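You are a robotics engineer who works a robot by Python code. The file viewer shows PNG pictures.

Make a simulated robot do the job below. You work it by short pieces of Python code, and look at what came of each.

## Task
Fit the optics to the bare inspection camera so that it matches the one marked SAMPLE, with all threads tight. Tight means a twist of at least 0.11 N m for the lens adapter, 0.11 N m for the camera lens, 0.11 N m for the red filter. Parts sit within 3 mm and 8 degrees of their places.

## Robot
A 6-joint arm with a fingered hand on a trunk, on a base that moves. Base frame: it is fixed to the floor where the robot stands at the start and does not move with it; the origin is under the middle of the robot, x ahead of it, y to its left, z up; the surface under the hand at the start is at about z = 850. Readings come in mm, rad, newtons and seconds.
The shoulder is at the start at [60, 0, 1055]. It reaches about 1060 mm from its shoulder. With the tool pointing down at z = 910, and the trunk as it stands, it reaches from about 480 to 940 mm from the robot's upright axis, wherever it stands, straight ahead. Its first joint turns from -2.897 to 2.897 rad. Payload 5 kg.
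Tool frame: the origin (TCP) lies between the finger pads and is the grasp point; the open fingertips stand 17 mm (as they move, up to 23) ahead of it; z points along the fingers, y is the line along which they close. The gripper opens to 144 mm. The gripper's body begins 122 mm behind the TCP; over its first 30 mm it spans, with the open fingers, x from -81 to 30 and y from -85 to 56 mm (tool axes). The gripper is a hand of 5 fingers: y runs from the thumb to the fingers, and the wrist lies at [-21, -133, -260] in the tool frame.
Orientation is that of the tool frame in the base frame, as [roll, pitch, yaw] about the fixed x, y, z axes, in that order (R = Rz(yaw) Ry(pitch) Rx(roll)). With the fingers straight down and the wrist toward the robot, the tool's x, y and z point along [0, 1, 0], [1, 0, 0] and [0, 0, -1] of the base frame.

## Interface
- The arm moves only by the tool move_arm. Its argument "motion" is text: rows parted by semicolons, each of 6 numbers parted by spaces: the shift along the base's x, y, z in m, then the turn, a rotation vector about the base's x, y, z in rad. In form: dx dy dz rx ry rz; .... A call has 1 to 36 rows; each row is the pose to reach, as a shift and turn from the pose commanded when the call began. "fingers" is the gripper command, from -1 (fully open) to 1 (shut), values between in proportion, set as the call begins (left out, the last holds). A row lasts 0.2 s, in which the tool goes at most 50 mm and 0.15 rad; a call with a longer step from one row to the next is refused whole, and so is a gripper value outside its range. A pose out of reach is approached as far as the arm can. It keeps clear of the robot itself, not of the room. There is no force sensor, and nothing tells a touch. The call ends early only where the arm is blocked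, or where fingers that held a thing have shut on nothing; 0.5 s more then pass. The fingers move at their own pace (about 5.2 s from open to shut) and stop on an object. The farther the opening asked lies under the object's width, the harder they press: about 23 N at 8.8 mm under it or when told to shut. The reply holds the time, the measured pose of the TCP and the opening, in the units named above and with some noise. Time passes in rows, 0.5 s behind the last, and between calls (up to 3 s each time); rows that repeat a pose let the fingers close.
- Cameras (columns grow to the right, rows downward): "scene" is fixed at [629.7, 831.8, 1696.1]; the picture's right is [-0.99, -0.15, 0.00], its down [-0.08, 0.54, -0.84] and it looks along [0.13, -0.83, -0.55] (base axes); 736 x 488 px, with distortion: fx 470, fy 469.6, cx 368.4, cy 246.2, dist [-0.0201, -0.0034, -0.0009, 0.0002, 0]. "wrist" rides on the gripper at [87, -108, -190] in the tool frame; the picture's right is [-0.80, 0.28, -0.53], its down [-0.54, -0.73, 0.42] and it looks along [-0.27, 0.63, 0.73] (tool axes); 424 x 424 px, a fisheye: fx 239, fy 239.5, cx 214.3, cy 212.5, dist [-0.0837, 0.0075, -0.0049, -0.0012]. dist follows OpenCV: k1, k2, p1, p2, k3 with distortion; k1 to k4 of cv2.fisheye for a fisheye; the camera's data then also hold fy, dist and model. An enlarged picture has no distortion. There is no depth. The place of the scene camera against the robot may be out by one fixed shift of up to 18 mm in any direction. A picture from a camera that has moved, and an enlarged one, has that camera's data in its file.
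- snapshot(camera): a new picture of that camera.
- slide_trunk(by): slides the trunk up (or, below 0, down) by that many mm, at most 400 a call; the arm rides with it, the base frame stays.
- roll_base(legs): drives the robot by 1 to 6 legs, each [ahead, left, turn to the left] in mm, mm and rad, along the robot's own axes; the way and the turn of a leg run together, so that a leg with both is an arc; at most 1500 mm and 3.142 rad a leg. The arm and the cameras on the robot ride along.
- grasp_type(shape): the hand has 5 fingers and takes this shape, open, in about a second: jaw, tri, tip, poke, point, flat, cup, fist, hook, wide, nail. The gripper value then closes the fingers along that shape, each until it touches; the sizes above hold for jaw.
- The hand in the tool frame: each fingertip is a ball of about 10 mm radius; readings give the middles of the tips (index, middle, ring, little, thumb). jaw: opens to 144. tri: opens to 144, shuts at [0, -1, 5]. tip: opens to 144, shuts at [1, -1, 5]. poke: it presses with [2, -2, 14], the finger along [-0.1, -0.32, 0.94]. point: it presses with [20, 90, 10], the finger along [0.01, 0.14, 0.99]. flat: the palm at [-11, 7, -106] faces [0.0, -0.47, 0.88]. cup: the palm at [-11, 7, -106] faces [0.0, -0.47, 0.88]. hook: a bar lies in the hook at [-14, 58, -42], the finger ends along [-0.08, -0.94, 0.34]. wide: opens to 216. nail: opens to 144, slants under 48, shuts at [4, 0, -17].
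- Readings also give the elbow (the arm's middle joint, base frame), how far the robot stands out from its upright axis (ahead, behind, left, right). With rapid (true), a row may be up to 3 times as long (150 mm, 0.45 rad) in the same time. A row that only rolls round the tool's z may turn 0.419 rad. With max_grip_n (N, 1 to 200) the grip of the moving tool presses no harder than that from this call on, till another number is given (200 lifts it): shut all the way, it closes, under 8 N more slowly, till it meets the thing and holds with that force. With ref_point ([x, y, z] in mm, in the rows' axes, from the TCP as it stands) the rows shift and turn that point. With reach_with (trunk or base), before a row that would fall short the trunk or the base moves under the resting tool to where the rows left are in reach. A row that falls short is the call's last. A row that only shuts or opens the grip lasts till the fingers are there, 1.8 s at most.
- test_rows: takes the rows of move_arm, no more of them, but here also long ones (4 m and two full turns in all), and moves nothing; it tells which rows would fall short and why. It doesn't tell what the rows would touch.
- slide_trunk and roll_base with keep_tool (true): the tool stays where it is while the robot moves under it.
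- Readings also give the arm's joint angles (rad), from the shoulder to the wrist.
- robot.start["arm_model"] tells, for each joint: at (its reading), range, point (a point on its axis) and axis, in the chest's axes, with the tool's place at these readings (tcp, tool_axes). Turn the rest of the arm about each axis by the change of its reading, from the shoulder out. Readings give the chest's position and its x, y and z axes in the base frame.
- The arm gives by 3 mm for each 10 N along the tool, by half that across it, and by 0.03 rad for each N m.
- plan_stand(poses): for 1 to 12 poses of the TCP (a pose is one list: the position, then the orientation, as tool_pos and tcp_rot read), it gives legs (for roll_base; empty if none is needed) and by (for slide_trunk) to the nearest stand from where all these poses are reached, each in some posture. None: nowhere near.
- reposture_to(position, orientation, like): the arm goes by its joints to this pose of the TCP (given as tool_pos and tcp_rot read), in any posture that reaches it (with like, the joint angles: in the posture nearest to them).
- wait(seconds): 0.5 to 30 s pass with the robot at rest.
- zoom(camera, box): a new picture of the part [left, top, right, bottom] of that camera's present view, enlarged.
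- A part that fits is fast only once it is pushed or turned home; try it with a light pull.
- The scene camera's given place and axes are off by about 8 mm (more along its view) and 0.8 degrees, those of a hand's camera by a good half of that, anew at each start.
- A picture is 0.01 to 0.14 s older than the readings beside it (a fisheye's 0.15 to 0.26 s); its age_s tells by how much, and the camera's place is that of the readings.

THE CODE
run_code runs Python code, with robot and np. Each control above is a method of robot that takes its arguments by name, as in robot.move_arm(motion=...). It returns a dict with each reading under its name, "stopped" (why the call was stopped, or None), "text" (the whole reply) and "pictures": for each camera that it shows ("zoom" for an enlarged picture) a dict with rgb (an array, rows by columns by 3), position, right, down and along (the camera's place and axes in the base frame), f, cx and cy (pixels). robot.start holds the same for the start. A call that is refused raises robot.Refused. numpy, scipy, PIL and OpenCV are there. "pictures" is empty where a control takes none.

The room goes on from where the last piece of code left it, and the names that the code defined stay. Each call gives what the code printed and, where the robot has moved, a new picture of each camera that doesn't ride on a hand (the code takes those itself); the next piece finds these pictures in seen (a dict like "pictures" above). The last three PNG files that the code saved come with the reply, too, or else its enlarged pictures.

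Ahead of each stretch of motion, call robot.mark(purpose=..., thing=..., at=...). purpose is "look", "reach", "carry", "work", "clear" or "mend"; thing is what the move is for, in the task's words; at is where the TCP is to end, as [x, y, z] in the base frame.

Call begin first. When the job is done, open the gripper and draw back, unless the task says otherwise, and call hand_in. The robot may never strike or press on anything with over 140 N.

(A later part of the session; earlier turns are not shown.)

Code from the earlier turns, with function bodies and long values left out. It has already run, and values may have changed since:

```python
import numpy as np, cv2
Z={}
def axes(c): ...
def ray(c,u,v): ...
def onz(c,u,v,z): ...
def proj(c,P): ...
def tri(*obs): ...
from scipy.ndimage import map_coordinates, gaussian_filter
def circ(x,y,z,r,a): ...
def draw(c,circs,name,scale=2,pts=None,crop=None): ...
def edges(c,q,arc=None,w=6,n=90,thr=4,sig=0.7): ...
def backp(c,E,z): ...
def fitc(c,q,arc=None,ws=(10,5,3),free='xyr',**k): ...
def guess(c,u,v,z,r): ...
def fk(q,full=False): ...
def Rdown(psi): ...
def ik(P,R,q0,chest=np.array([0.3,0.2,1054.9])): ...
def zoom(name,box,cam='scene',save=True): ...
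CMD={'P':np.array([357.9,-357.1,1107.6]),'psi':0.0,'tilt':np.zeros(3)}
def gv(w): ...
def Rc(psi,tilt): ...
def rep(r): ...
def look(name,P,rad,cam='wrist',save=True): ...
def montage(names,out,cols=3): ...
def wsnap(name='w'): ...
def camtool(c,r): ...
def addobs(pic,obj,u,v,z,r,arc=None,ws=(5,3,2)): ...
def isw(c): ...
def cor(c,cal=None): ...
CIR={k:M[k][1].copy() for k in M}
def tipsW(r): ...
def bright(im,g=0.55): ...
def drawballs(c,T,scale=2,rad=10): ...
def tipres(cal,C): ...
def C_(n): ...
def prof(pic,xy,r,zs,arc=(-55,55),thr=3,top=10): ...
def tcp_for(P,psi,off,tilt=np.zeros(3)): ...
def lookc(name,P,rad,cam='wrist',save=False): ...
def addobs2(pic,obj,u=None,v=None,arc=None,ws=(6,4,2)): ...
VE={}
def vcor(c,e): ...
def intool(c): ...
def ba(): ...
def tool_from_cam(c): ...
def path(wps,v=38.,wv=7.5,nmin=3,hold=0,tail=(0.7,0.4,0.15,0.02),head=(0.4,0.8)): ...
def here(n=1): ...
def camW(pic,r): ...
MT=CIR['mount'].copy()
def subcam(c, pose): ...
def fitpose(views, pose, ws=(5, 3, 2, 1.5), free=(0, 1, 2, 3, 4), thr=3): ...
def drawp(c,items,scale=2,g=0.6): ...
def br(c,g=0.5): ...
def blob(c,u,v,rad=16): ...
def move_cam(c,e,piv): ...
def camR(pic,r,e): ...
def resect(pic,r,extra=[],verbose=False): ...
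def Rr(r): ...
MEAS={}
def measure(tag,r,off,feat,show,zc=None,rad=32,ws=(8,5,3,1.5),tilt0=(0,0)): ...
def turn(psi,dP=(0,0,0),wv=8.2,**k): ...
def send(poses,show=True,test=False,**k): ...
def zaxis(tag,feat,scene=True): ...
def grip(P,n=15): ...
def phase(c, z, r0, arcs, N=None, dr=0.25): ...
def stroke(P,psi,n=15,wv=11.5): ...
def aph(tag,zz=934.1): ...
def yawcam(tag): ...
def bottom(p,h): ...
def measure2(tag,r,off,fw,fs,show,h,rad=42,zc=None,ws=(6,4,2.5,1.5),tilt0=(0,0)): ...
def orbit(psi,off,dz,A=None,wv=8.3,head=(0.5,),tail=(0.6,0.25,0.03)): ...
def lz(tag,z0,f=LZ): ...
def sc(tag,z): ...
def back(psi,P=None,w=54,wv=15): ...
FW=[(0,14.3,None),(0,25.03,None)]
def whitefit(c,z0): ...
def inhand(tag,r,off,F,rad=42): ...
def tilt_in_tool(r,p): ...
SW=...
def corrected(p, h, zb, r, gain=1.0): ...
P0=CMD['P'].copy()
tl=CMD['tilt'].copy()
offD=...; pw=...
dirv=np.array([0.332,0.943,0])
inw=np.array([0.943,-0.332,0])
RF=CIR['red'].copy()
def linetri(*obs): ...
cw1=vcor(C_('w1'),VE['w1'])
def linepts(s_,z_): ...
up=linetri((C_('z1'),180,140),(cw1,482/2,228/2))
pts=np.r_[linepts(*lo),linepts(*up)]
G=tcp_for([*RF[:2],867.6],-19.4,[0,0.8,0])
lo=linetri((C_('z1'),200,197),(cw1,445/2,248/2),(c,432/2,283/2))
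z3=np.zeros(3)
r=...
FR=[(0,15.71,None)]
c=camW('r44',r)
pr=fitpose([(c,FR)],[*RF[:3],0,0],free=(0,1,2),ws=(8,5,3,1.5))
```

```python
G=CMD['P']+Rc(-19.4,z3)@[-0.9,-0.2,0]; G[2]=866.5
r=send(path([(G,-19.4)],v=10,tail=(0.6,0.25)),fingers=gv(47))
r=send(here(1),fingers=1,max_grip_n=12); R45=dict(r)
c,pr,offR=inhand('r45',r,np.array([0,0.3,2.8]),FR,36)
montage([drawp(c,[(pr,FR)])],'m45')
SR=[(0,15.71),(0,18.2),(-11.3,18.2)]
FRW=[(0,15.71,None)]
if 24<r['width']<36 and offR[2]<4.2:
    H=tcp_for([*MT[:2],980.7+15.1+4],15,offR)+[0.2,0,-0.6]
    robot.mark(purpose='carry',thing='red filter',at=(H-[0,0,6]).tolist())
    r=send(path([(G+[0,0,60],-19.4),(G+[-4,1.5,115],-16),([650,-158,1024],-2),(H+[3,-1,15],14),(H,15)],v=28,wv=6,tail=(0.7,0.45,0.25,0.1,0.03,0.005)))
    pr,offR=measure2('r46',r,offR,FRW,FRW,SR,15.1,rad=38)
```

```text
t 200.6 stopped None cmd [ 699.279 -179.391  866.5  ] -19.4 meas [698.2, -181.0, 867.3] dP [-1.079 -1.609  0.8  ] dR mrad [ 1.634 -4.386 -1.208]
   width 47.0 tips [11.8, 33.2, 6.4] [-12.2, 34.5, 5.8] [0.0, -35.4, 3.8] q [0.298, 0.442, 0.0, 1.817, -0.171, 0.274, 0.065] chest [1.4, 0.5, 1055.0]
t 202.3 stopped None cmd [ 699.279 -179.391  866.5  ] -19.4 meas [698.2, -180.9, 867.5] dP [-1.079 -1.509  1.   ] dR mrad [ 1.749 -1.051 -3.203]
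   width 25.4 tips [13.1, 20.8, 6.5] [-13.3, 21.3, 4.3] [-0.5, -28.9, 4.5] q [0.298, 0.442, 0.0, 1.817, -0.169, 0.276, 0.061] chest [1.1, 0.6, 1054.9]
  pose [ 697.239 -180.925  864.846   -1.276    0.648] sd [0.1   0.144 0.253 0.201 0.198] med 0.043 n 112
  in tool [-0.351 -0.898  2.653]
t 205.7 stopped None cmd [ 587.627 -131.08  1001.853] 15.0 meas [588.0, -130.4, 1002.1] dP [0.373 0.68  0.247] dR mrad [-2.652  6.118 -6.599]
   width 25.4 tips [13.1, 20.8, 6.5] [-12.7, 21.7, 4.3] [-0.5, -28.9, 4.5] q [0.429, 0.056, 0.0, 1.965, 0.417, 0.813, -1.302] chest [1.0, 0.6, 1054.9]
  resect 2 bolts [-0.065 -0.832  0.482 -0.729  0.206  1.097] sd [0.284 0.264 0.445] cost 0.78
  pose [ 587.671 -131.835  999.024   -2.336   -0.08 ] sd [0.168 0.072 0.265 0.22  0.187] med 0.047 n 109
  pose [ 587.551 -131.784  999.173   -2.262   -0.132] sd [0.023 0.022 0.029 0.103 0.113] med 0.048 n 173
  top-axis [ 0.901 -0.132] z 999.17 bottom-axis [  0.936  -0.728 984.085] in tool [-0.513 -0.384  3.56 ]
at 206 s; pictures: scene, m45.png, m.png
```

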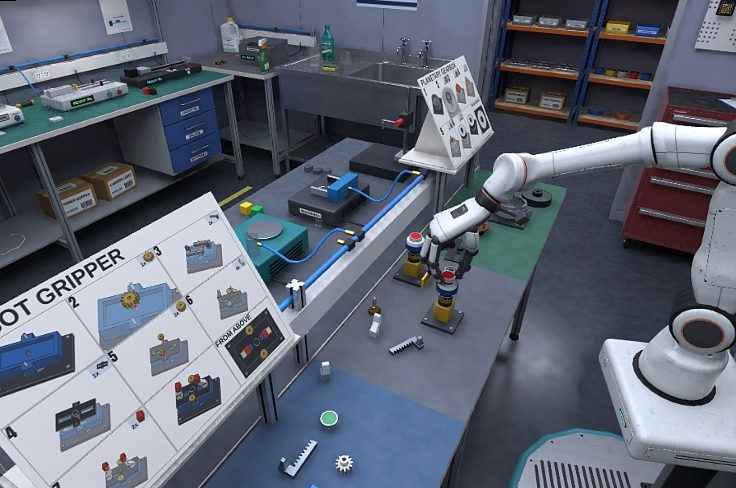

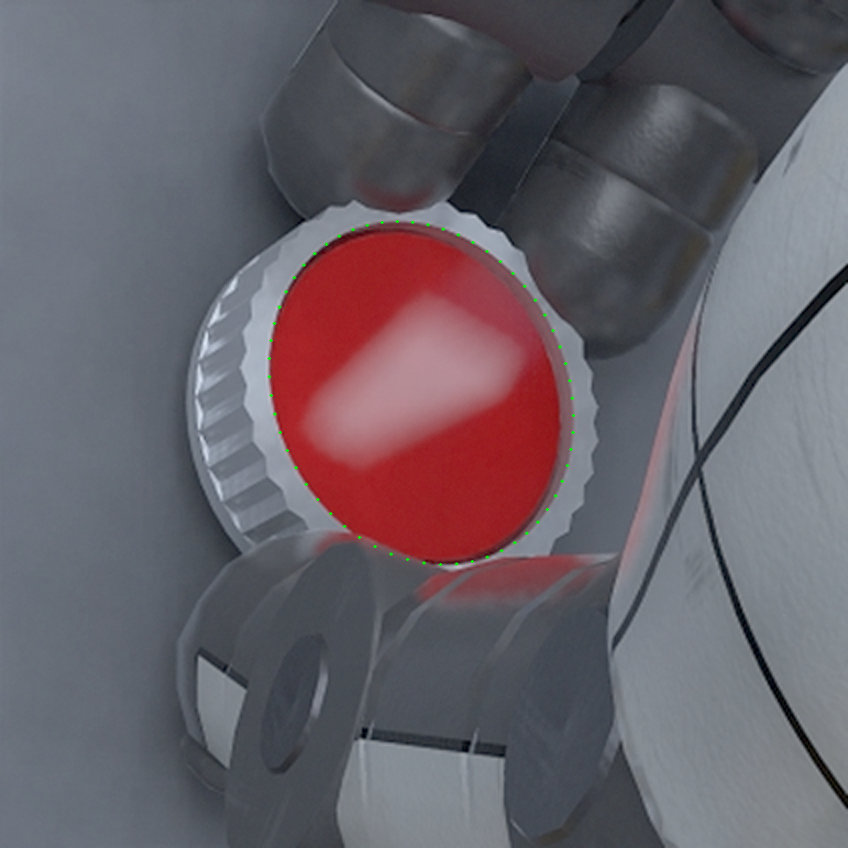

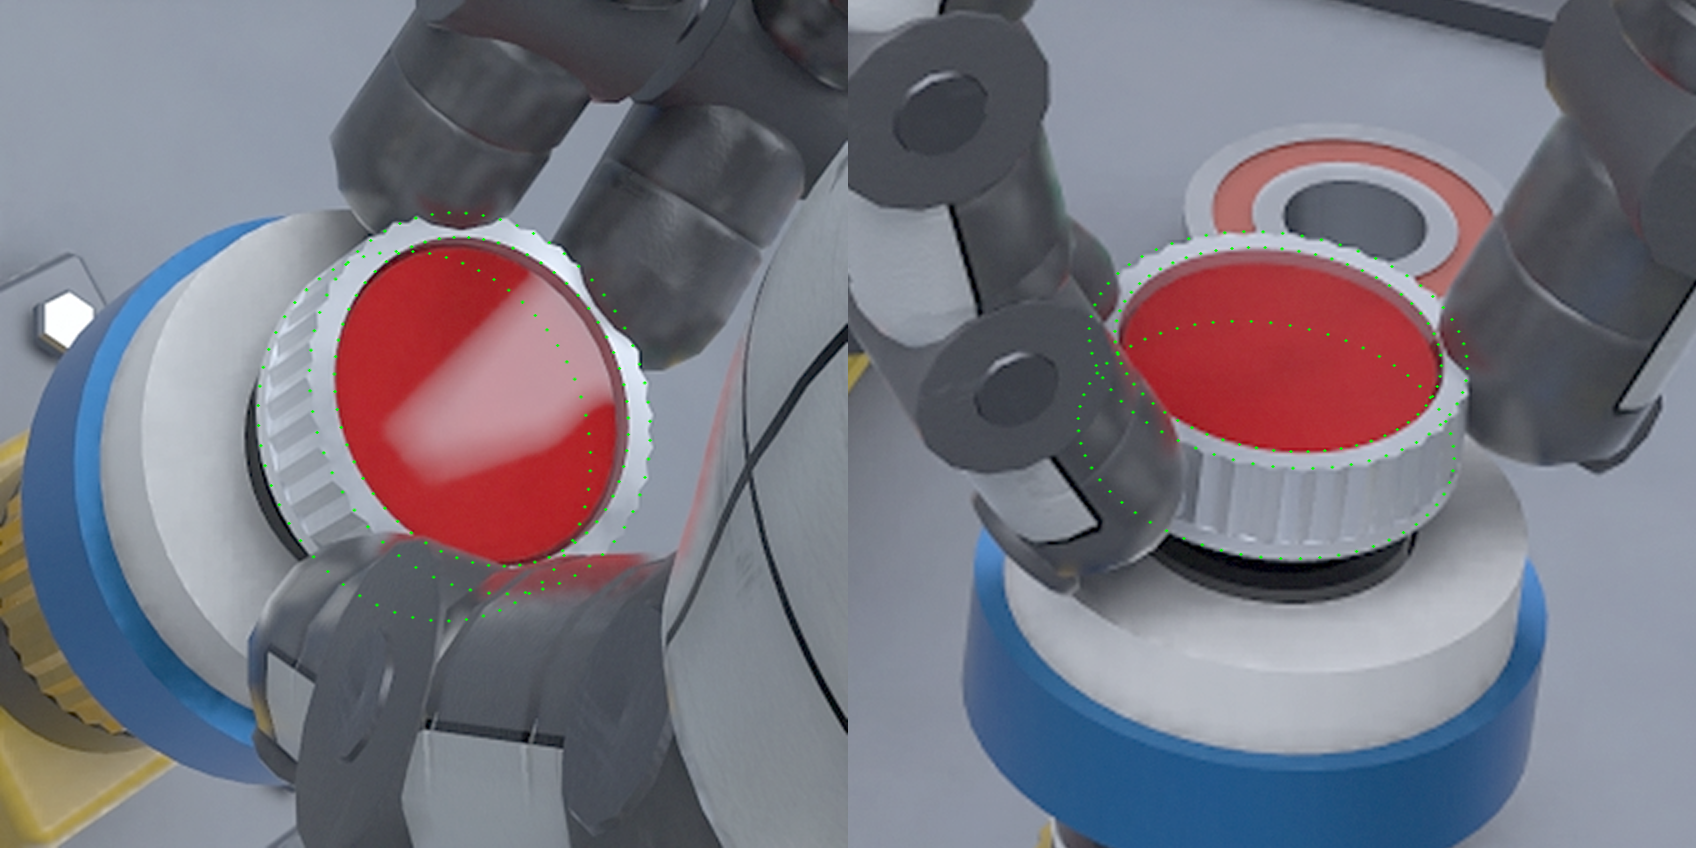

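```python
wp=corrected(pr,15.1,981.7,r); print(wp)
r=send(path([wp],v=2.5,wv=2.5,tail=(0.7,0.3,0.05)))
pr,offR=measure2('r47',r,offR,FRW,FRW,SR,15.1,rad=38)
b=bottom(pr,15.1)
if np.hypot(*pr[3:])<1.2 and np.linalg.norm(b[:2]-MT[:2])<1.5:
    P0=CMD['P'].copy(); tl=CMD['tilt'].copy(); dxy=0.85*(MT[:2]-b[:2]); dz=980.7-2.6-b[2]
    r=send([(P0+np.r_[dxy,dz*f],15,tl) for f in (0.1,0.35,0.75,0.97,1)])
    pr,offR=measure2('r48',r,offR,FRW,FRW,SR,15.1,rad=38)
```

```text
(array([ 586.733, -131.083,  999.498]), 15.0, array([-0.008,  0.039,  0.   ]))
t 206.7 stopped None cmd [ 586.733 -131.083  999.498] 15.0 meas [586.5, -131.9, 999.2] dP [-0.233 -0.817 -0.298] dR mrad [ 0.858  1.679 -2.695]
   width 25.4 tips [13.1, 20.8, 6.5] [-12.7, 21.7, 4.3] [-0.5, -28.9, 4.5] q [0.454, 0.072, 0.0, 1.96, 0.459, 0.852, -1.354] chest [1.0, 0.6, 1054.9]
  resect 2 bolts [-0.081 -0.618  1.396 -1.076  0.512  3.043] sd [0.281 0.261 0.445] cost 3.38
  pose [ 586.039 -133.023  997.254   -0.034   -0.285] sd [0.167 0.058 0.266 0.215 0.182] med 0.04 n 110
  pose [ 586.722 -133.237  996.169   -0.406   -0.758] sd [0.022 0.025 0.033 0.111 0.11 ] med 0.052 n 155
  top-axis [ 0.072 -1.585] z 996.17 bottom-axis [  0.272  -1.692 981.07 ] in tool [-0.524 -0.518  3.32 ]
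at 207 s; pictures: scene, m.png
```

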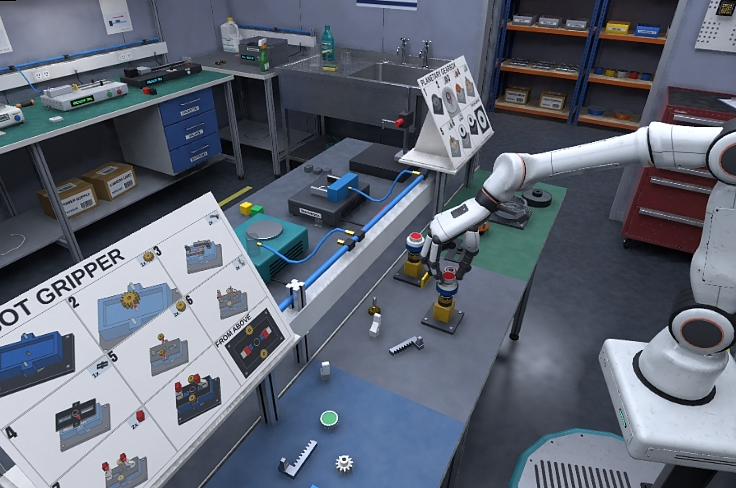

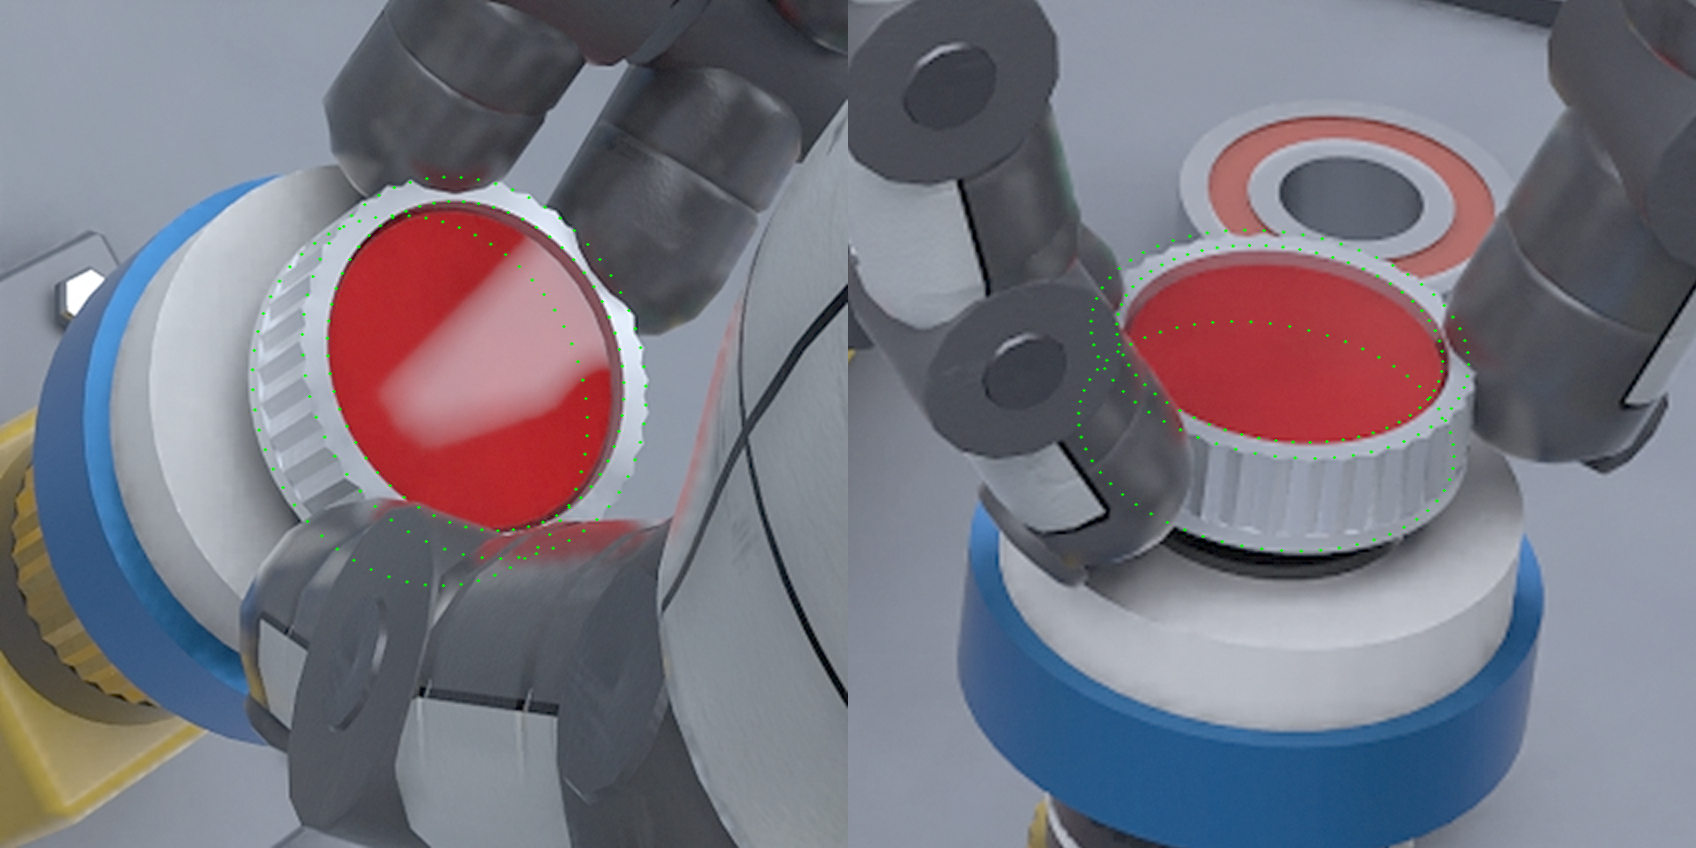

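```python
P0=CMD['P'].copy(); tl=CMD['tilt'].copy()
r=send([(P0+np.r_[0.3,1.45,-3.1*f],15,tl) for f in (0.0,0.15,0.55,0.9,1,1)])
pr,offR=measure2('r48',r,offR,FRW,FRW,SR,15.1,rad=38)
```

```text
t 207.9 stopped None cmd [ 587.033 -129.633  996.398] 15.0 meas [586.5, -129.2, 996.5] dP [-0.533  0.433  0.102] dR mrad [-1.074  1.164 -2.697]
   width 25.4 tips [13.1, 20.8, 6.5] [-12.7, 21.7, 4.3] [-0.5, -28.9, 4.5] q [0.45, 0.072, 0.0, 1.965, 0.466, 0.841, -1.354] chest [1.0, 0.3, 1055.0]
  resect 2 bolts [-0.169 -1.121  1.118 -0.86   0.346  1.202] sd [0.277 0.256 0.442] cost 1.78
  pose [ 586.521 -131.458  993.744   -0.545   -0.361] sd [0.192 0.064 0.299 0.244 0.193] med 0.045 n 107
  pose [ 586.233 -131.383  994.191   -0.13    -0.367] sd [0.023 0.022 0.03  0.101 0.114] med 0.039 n 166
  top-axis [-0.417  0.268] z 994.19 bottom-axis [ -0.32    0.234 979.092] in tool [-1.294 -0.133  3.827]
at 208 s; pictures: scene, m.png
```

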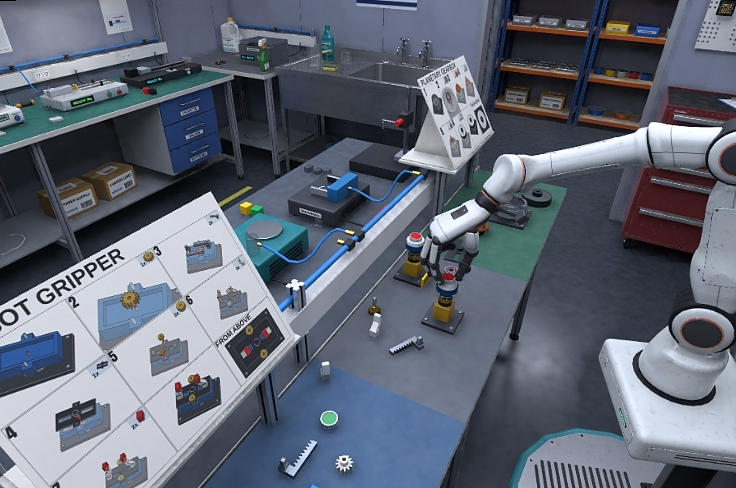

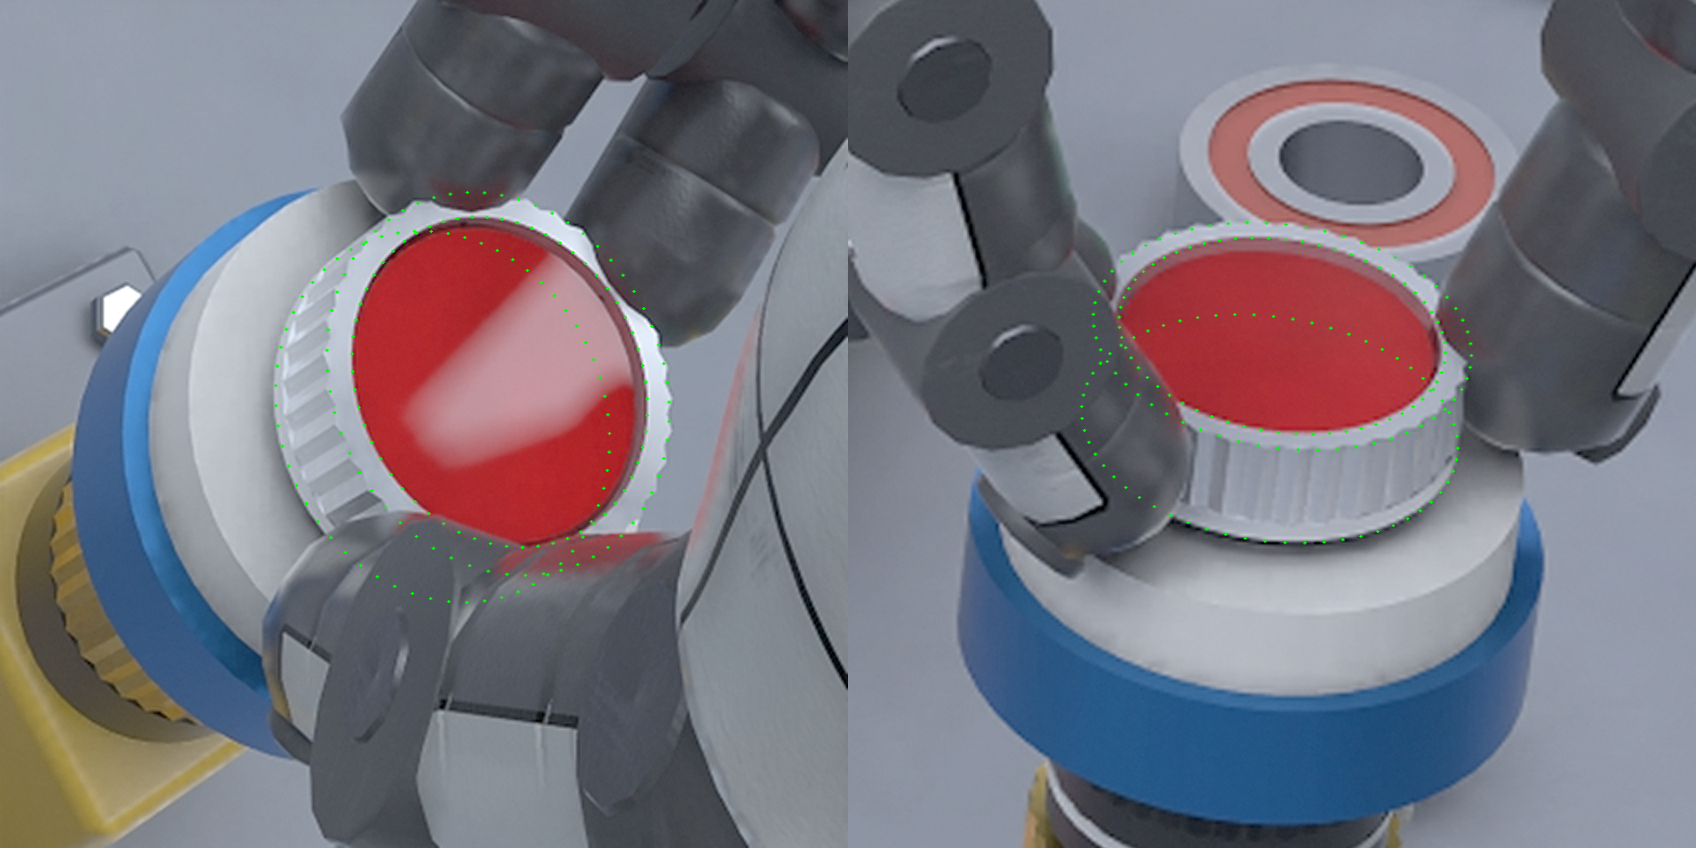

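```python
RZ=[(0,15.71,(-20,130))]
def rz(tag,z0): return round(fitpose([(C_(tag+'s'),RZ)],[*MT[:2],z0,0,0],free=(2,),ws=(3,2,1.5))[2],2)
print(rz('r48',994.1))
robot.mark(purpose='work',thing='red filter',at=[586.6,-131.4,994])
pp=orbit(-228,[-0.6,-0.2],-0.7,A=[586.7,-131.3]); pp=[(P+[0,0,-min(0.8,0.4*(i+1))],a,t) for i,(P,a,t) in enumerate(pp)]
t=send(pp,test=True); assert 'every row is in reach' in t['text'],t['text']
r=send(pp)
pr,offR=measure2('r49',r,[-0.6,-0.2,3],FRW,None,SR,15.1,rad=38); print(rz('r49',993.5))
```

```text
pose [ 586.65  -131.652  994.037    0.       0.   ] sd [0.027] med 0.067 n 48
994.04
t 214.5 stopped None cmd [ 586.121 -131.553  994.898] -228.0 meas [585.2, -131.9, 997.3] dP [-0.921 -0.347  2.402] dR mrad [ 1.68   0.519 -1.662]
   width 27.6 tips [11.8, 21.2, 5.4] [-12.7, 21.7, 4.3] [0.4, -27.4, 4.3] q [0.321, 0.719, 0.0, 1.047, -0.733, 2.567, 2.669] chest [1.2, 0.4, 1055.0]
  resect 3 bolts [ 0.438 -0.238 -0.7   -0.226 -1.689 10.964] sd [0.236 0.242 0.314] cost 20.22
  pose [ 585.989 -131.8    993.777    0.058   -0.321] sd [0.031 0.178 0.267 0.186 0.203] med 0.037 n 112
  top-axis [-0.661 -0.149] z 993.78 bottom-axis [ -0.576  -0.133 978.677] in tool [-0.593 -0.01   2.803]
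  pose [ 586.65  -131.652  993.531    0.       0.   ] sd [0.034] med 0.061 n 42
993.53
at 215 s; pictures: scene, m.png
```

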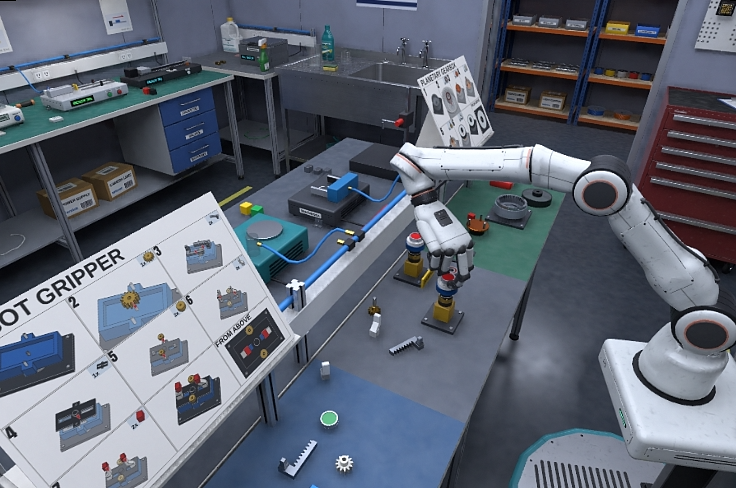

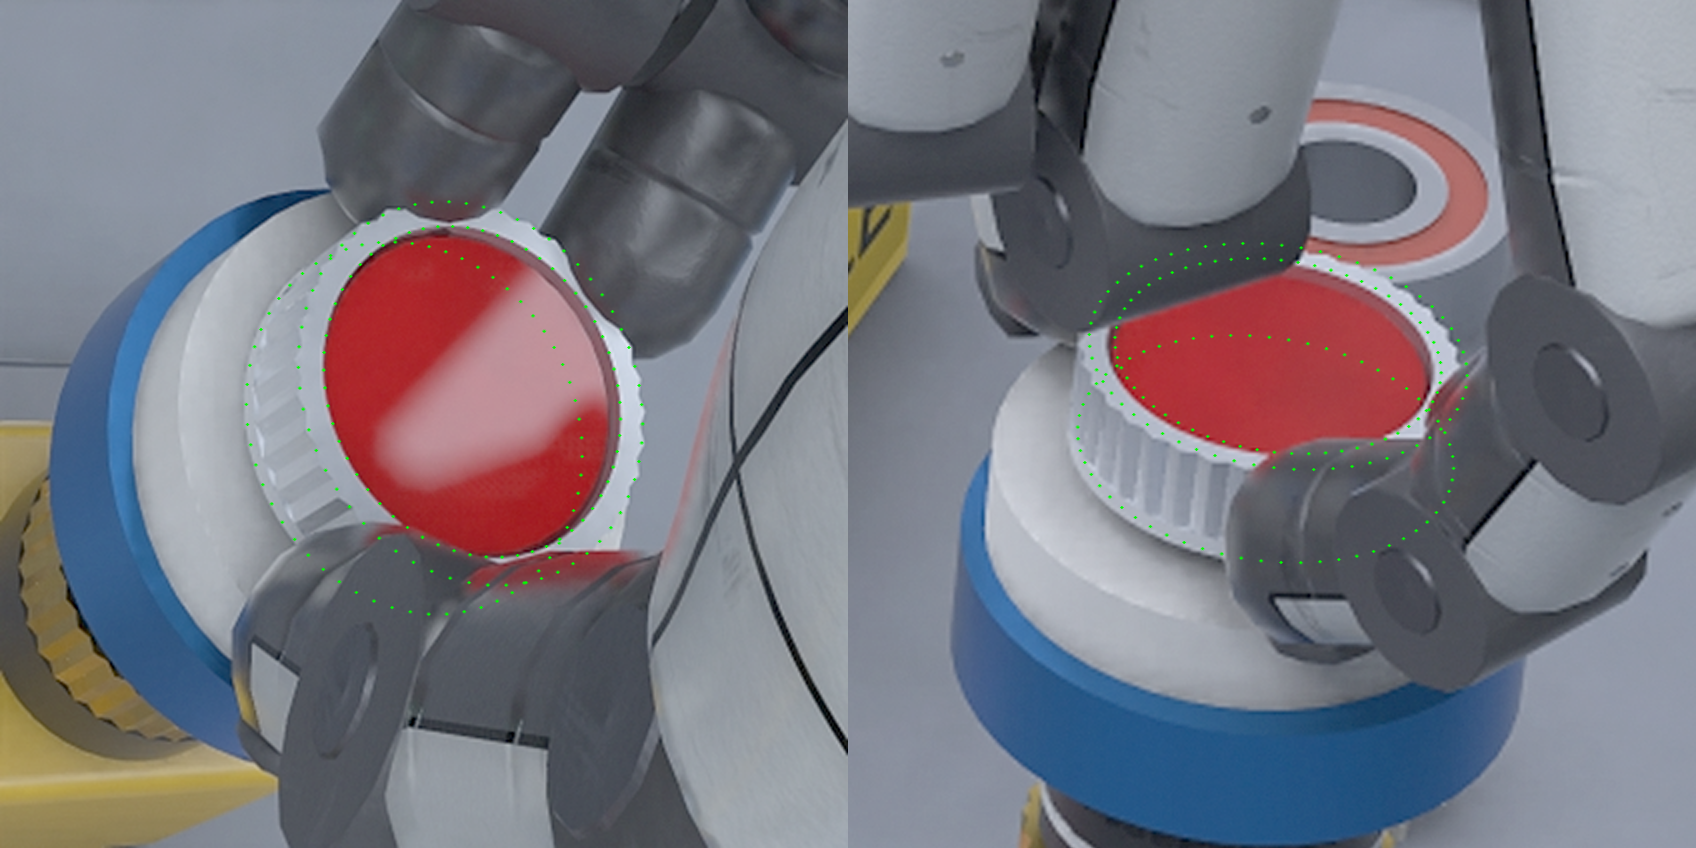

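```python
def back2(psi,P,w=54,wv=15):
    P=np.array(P,float); save=dict(CMD); first=[(CMD['P']+(P-CMD['P'])*f,CMD['psi'],CMD['tilt']*(1-f)) for f in (0.02,0.1,0.4,0.8,1)]
    CMD.update(P=P,tilt=z3); pp=path([(P,psi)],wv=wv,head=(0.4,0.8),tail=(0.7,0.35,0.08)); CMD.update(save)
    t=send(first+pp,test=True); assert 'every row is in reach' in t['text'],t['text']
    return send(first+pp,fingers=gv(w))
r=back2(96,[586.6,-131.4,994.7]); r=stroke(CMD['P'],-228); sc('r50',984); z50=rz('r50',992.85)
if z50<993.1:
    r=back2(96,[586.6,-131.4,994.2]); r=stroke(CMD['P'],-228); sc('r51',984); z51=rz('r51',992.2)
lookc('r51b',[*MT[:2],984],38); sc('r51',984)
montage([drawp(Z['r51b'],[]),drawp(C_('r51s'),[])[60:908,312:1160]],'m51')
```

```text
t 222.3 stopped None cmd [ 586.6 -131.4  994.7] 96.0 meas [585.7, -130.6, 994.9] dP [-0.9  0.8  0.2] dR mrad [ 0.903 -2.922 -0.126]
   width 54.0 tips [11.2, 37.2, 6.2] [-13.0, 36.4, 6.6] [0.1, -38.9, 3.6] q [0.438, 0.532, 0.0, 1.339, -0.113, 1.993, -2.843] chest [1.5, 0.4, 1054.9]
t 230.3 stopped None cmd [ 586.6 -131.4  994.7] -228.0 meas [585.4, -130.6, 995.0] dP [-1.2  0.8  0.3] dR mrad [ 0.292 11.026 -0.476]
   width 28.5 tips [11.9, 22.9, 5.6] [-12.8, 25.7, 6.3] [1.5, -26.5, 4.2] q [0.33, 0.703, 0.0, 1.073, -0.686, 2.524, 2.676] chest [1.5, 0.3, 1054.9]
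  pose [ 586.65  -131.652  992.801    0.       0.   ] sd [0.028] med 0.063 n 50
t 238.4 stopped None cmd [ 586.6 -131.4  994.2] 96.0 meas [586.0, -131.0, 994.3] dP [-0.6  0.4  0.1] dR mrad [-1.374 -2.156  0.871]
   width 54.7 tips [11.7, 36.8, 6.3] [-12.7, 38.2, 5.4] [-0.1, -38.9, 3.8] q [0.436, 0.536, 0.0, 1.337, -0.113, 1.993, -2.841] chest [1.6, 0.4, 1054.9]
t 246.9 stopped None cmd [ 586.6 -131.4  994.2] -228.0 meas [585.7, -133.4, 995.8] dP [-0.9 -2.   1.6] dR mrad [-3.508  6.263  2.549]
   width 27.0 tips [12.8, 20.7, 6.1] [-12.6, 26.5, 6.0] [0.2, -27.1, 5.0] q [0.33, 0.696, 0.0, 1.082, -0.677, 2.508, 2.684] chest [1.4, 0.5, 1054.9]
  pose [ 586.65  -131.652  992.066    0.       0.   ] sd [0.028] med 0.065 n 50
at 247 s; pictures: scene, m51.png
```

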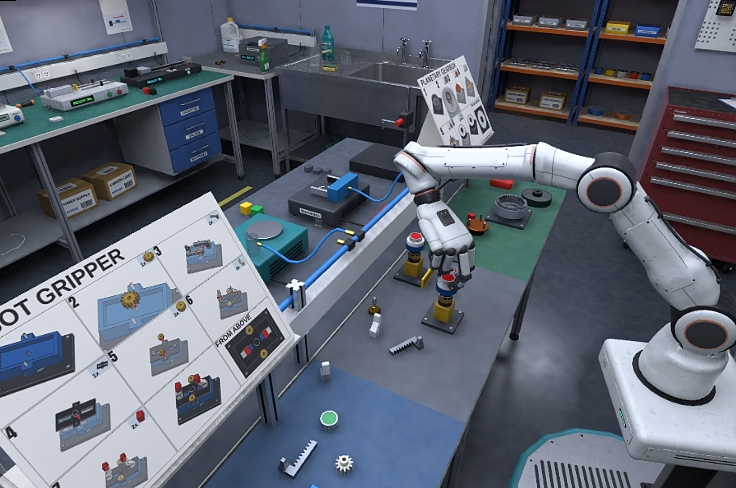

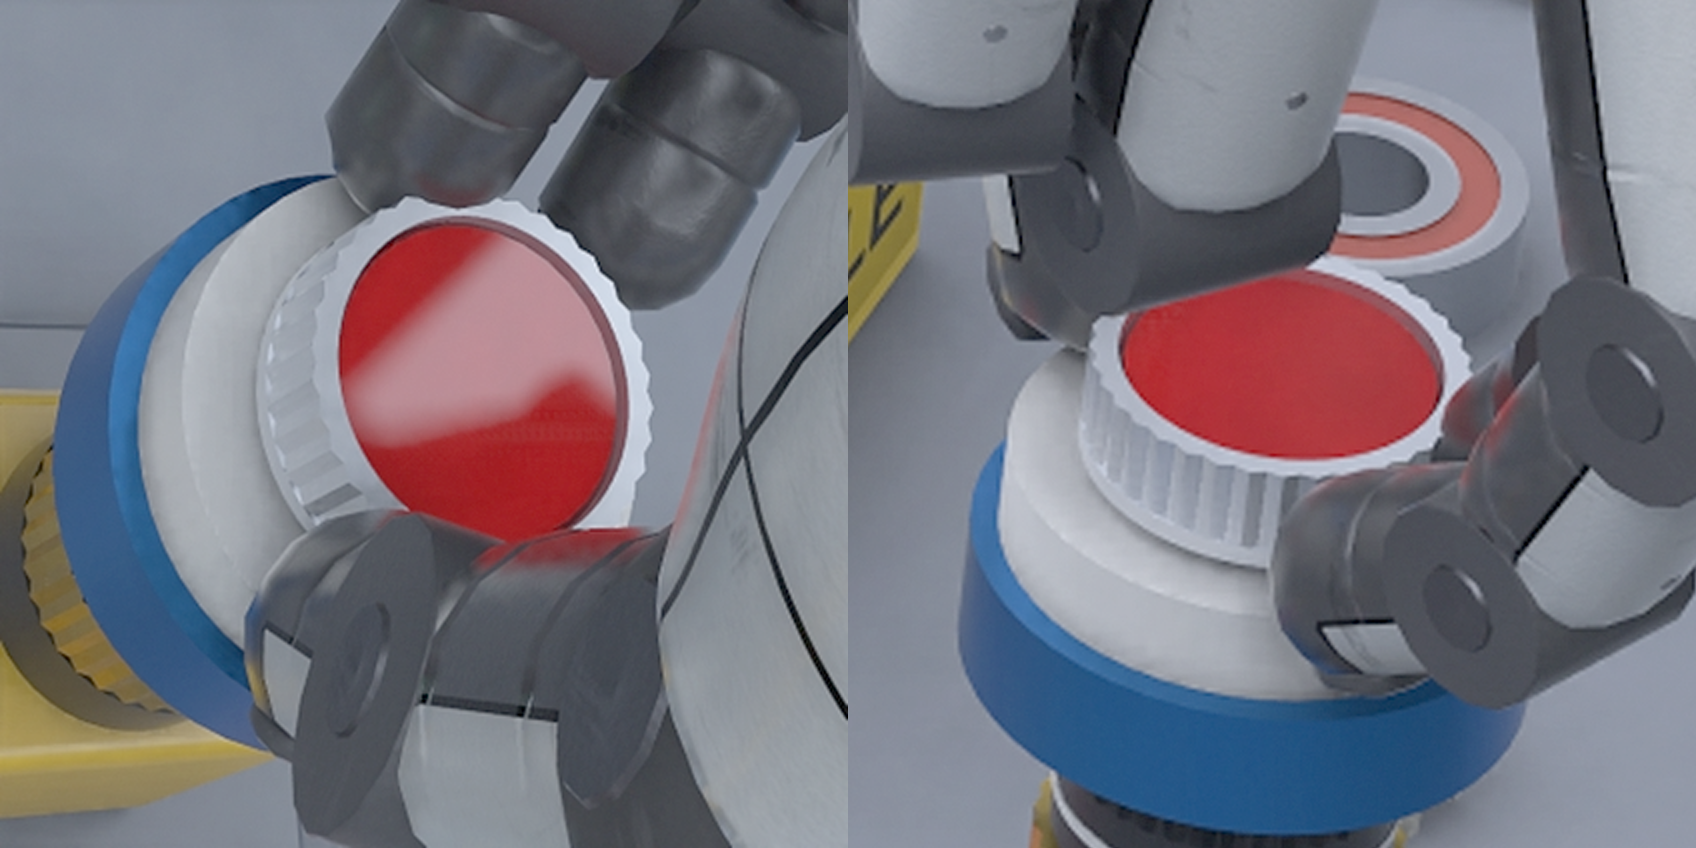

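```python
def rph(tag,zz): return phase(C_(tag+'s'),zz-4.5,18.1,[(-55,-5)],36)
print(rph('r51',992.07))
TL=np.array([-0.028,0,0]); P=np.array([586.6,-131.4,994.7]); save=dict(CMD)
pp=here(1)+path([(CMD['P'],80)],wv=15,head=(0.4,0.8),tail=(0.9,0.7))+[(CMD['P']+(P-CMD['P'])*f,80+16*f,TL*f) for f in (0.48,0.82,0.97,1)]
t=send(pp,test=True); assert 'every row is in reach' in t['text'],t['text']
r=send(pp,fingers=gv(54))
r=send(here(1),fingers=1,max_grip_n=15)
pr,offR=measure2('r52',r,[0,0.3,3.3],FRW,None,SR,15.1,rad=38,ws=(9,6,3,1.5))
```

```text
(36, 9.43, 3.2)
t 254.5 stopped None cmd [ 586.6 -131.4  994.7] 96.0 meas [586.9, -130.7, 995.4] dP [0.3 0.7 0.7] dR mrad [ 3.205 -5.696 -0.119]
   width 53.0 tips [12.8, 37.0, 4.8] [-11.9, 37.3, 5.9] [0.2, -37.8, 4.6] q [0.447, 0.548, 0.0, 1.323, -0.11, 2.021, -2.864] chest [1.4, 0.4, 1054.9]
t 256.2 stopped None cmd [ 586.6 -131.4  994.7] 96.0 meas [586.8, -131.6, 994.9] dP [ 0.2 -0.2  0.2] dR mrad [ 2.996 -3.707 -0.122]
   width 28.3 tips [12.4, 23.0, 5.7] [-13.7, 26.2, 6.6] [-0.4, -26.4, 3.8] q [0.449, 0.55, 0.0, 1.321, -0.112, 2.025, -2.864] chest [1.4, 0.3, 1054.9]
  resect 3 bolts [ 0.436 -1.329  0.418 -1.357 -0.29   0.509] sd [0.249 0.22  0.312] cost 1.67
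  pose [ 586.712 -131.878  991.998    0.188   -0.025] sd [0.086 0.153 0.237 0.152 0.191] med 0.038 n 114
  top-axis [ 0.062 -0.226] z 992.0 bottom-axis [  0.069  -0.177 976.898] in tool [0.424 0.998 3.351]
at 256 s; pictures: scene, m.png
```

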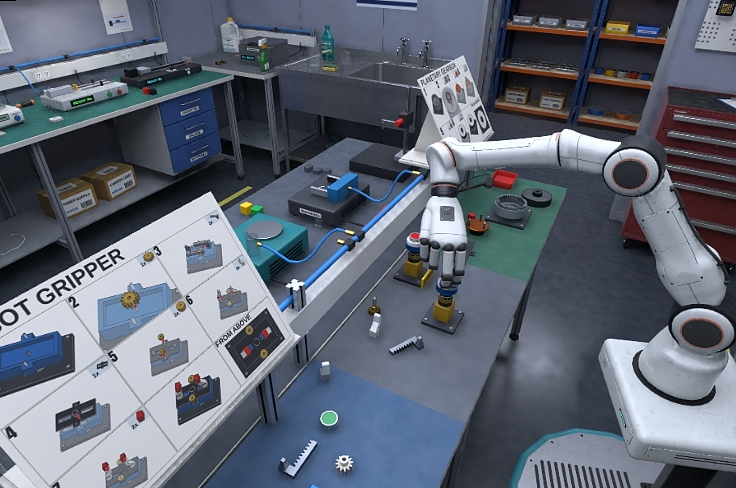

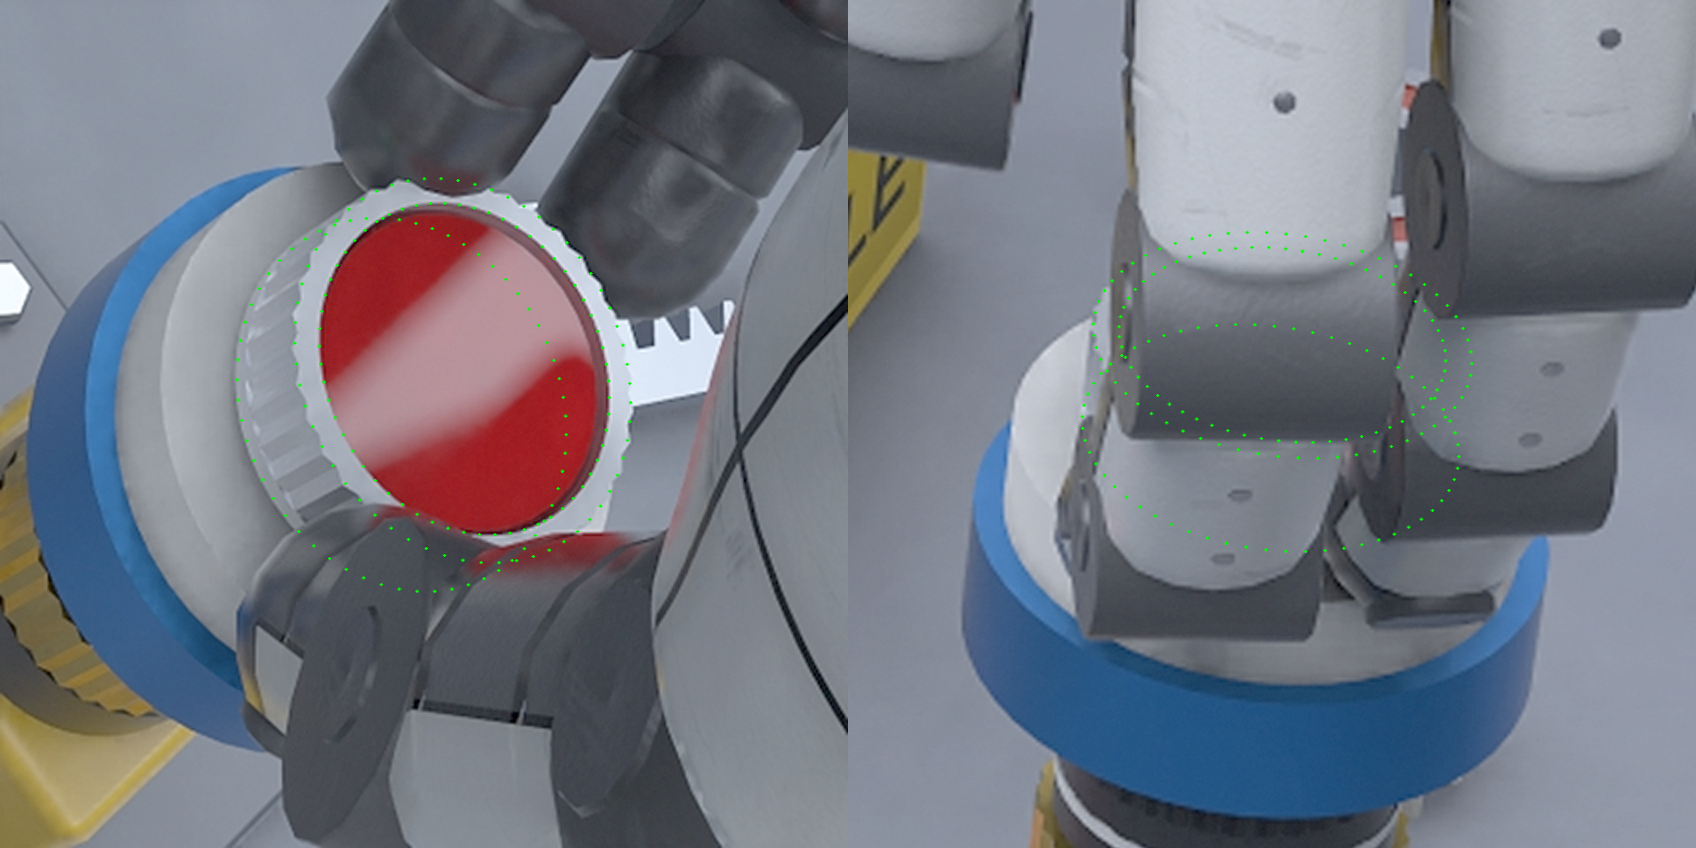

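```python
def wph(tag):
    r_,e_,p_=MEAS[tag]; c=subcam(camR(tag+'b',r_,e_),p_); a0=np.arctan2(c['position'][1],c['position'][0]); out=[]
    g=c['rgb'].astype(float).mean(2)
    for (lo,hi),dz in (((105,160),0),((-50,20),-4.5)):
        a=np.radians(np.arange(lo,hi,0.25)); v=np.mean([map_coordinates(g,proj(c,circ(0,0,dz,18.2+d,a+a0))[:,::-1].T,order=3) for d in (-.25,0,.25)],0); v-=gaussian_filter(v,24); f=np.mean(v*np.exp(36j*a))
        out.append((round(float(np.degrees(np.angle(f))/36%10),2),round(float((np.degrees(np.angle(f))/36+np.degrees(a0))%10),2),round(float(abs(f)),1)))
    return out
print('in hand, world, amp',wph('r52'))
r=send(path([(CMD['P']+[0,0,0.4],-74)],wv=8.2,head=(0.5,),tail=(0.7,0.4,0.15,0.02)))
pr,offR=measure2('r53',r,offR,FRW,None,SR,15.1,rad=38,ws=(9,6,3,1.5)); print(wph('r53'),rph('r53',991.7),'cam dR',yawcam('r53'))
print(fitpose([(C_('r53s'),[(0,15.71,(-170,-10))])],[*MT[:2],991.7,0,0],free=(2,),ws=(3,2,1.5)))
```

```text
in hand, world, amp [(2.19, 2.29, 5.0), (9.2, 9.3, 2.8)]
t 261.2 stopped None cmd [ 586.6 -131.4  995.1] -74.0 meas [586.1, -130.1, 995.2] dP [-0.5  1.3  0.1] dR mrad [-0.143 -5.246  3.743]
   width 28.7 tips [12.0, 22.9, 5.4] [-11.2, 27.0, 5.7] [-0.4, -26.4, 3.8] q [0.005, 0.117, 0.0, 1.922, -1.107, 1.208, 1.34] chest [0.3, -0.7, 1054.9]
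  resect 2 bolts [ 1.343 -0.236  0.461  1.221  2.953 11.799] sd [0.251 0.278 0.435] cost 29.89
  pose [ 587.251 -131.544  991.874   -0.168    0.678] sd [0.06  0.188 0.269 0.175 0.195] med 0.025 n 108
  top-axis [0.601 0.107] z 991.87 bottom-axis [  0.423   0.063 976.775] in tool [-0.54   0.994  3.815]
[(1.53, 3.42, 3.3), (9.02, 0.91, 5.0)] (36, 9.9, 4.0) cam dR [ 1.083 -6.123  6.762]
  pose [ 586.65  -131.652  991.718    0.       0.   ] sd [0.03] med 0.072 n 49
[ 586.65  -131.652  991.718    0.       0.   ]
at 261 s; pictures: scene, m.png
```

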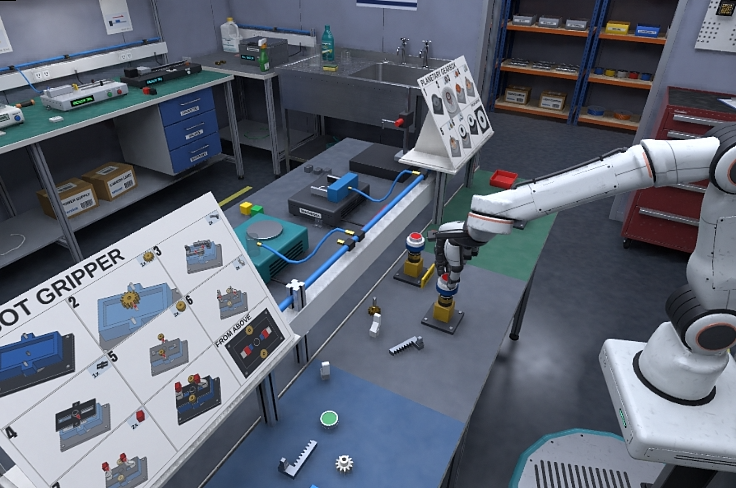

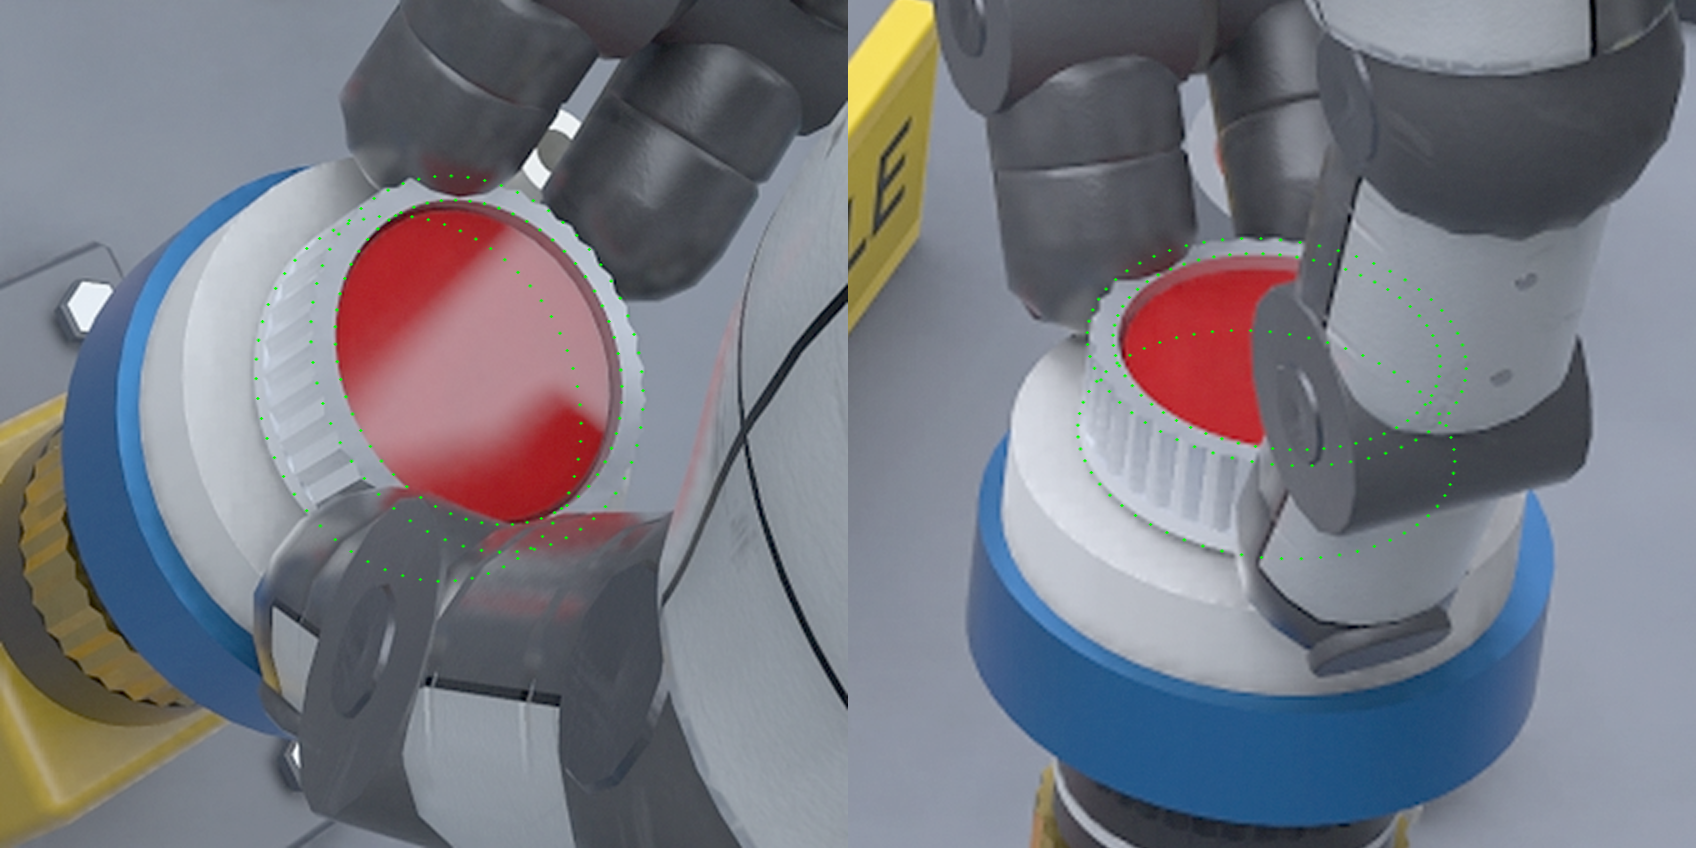

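```python
r=send(path([(CMD['P']+[0,0,-0.4],-119)],wv=6,head=(0.5,),tail=(0.7,0.4,0.15,0.02)))
pr,offR=measure2('r54',r,offR,FRW,None,SR,15.1,rad=38,ws=(9,6,3,1.5)); print(wph('r54'),'cam dR',yawcam('r54'))
```

```text
t 263.5 stopped None cmd [ 586.6 -131.4  994.7] -119.0 meas [585.9, -130.1, 994.9] dP [-0.7  1.3  0.2] dR mrad [-2.754  0.372  7.144]
   width 28.7 tips [13.2, 22.5, 5.2] [-13.3, 27.6, 6.0] [-3.1, -26.0, 3.9] q [-0.003, 0.412, 0.0, 1.531, -1.194, 1.908, 1.574] chest [0.5, -0.4, 1054.9]
  resect 3 bolts [ 1.373 -0.496  0.564  2.696  0.988 14.635] sd [0.243 0.227 0.307] cost 35.78
  pose [ 586.816 -131.827  991.554    0.103    0.451] sd [0.159 0.083 0.245 0.164 0.177] med 0.036 n 116
  top-axis [ 0.166 -0.175] z 991.55 bottom-axis [  0.047  -0.148 976.454] in tool [0.183 1.18  3.948]
[(9.58, 6.52, 7.3), (7.09, 4.03, 4.2)] cam dR [-0.23  -0.524  5.186]
at 264 s; pictures: scene, m.png
```

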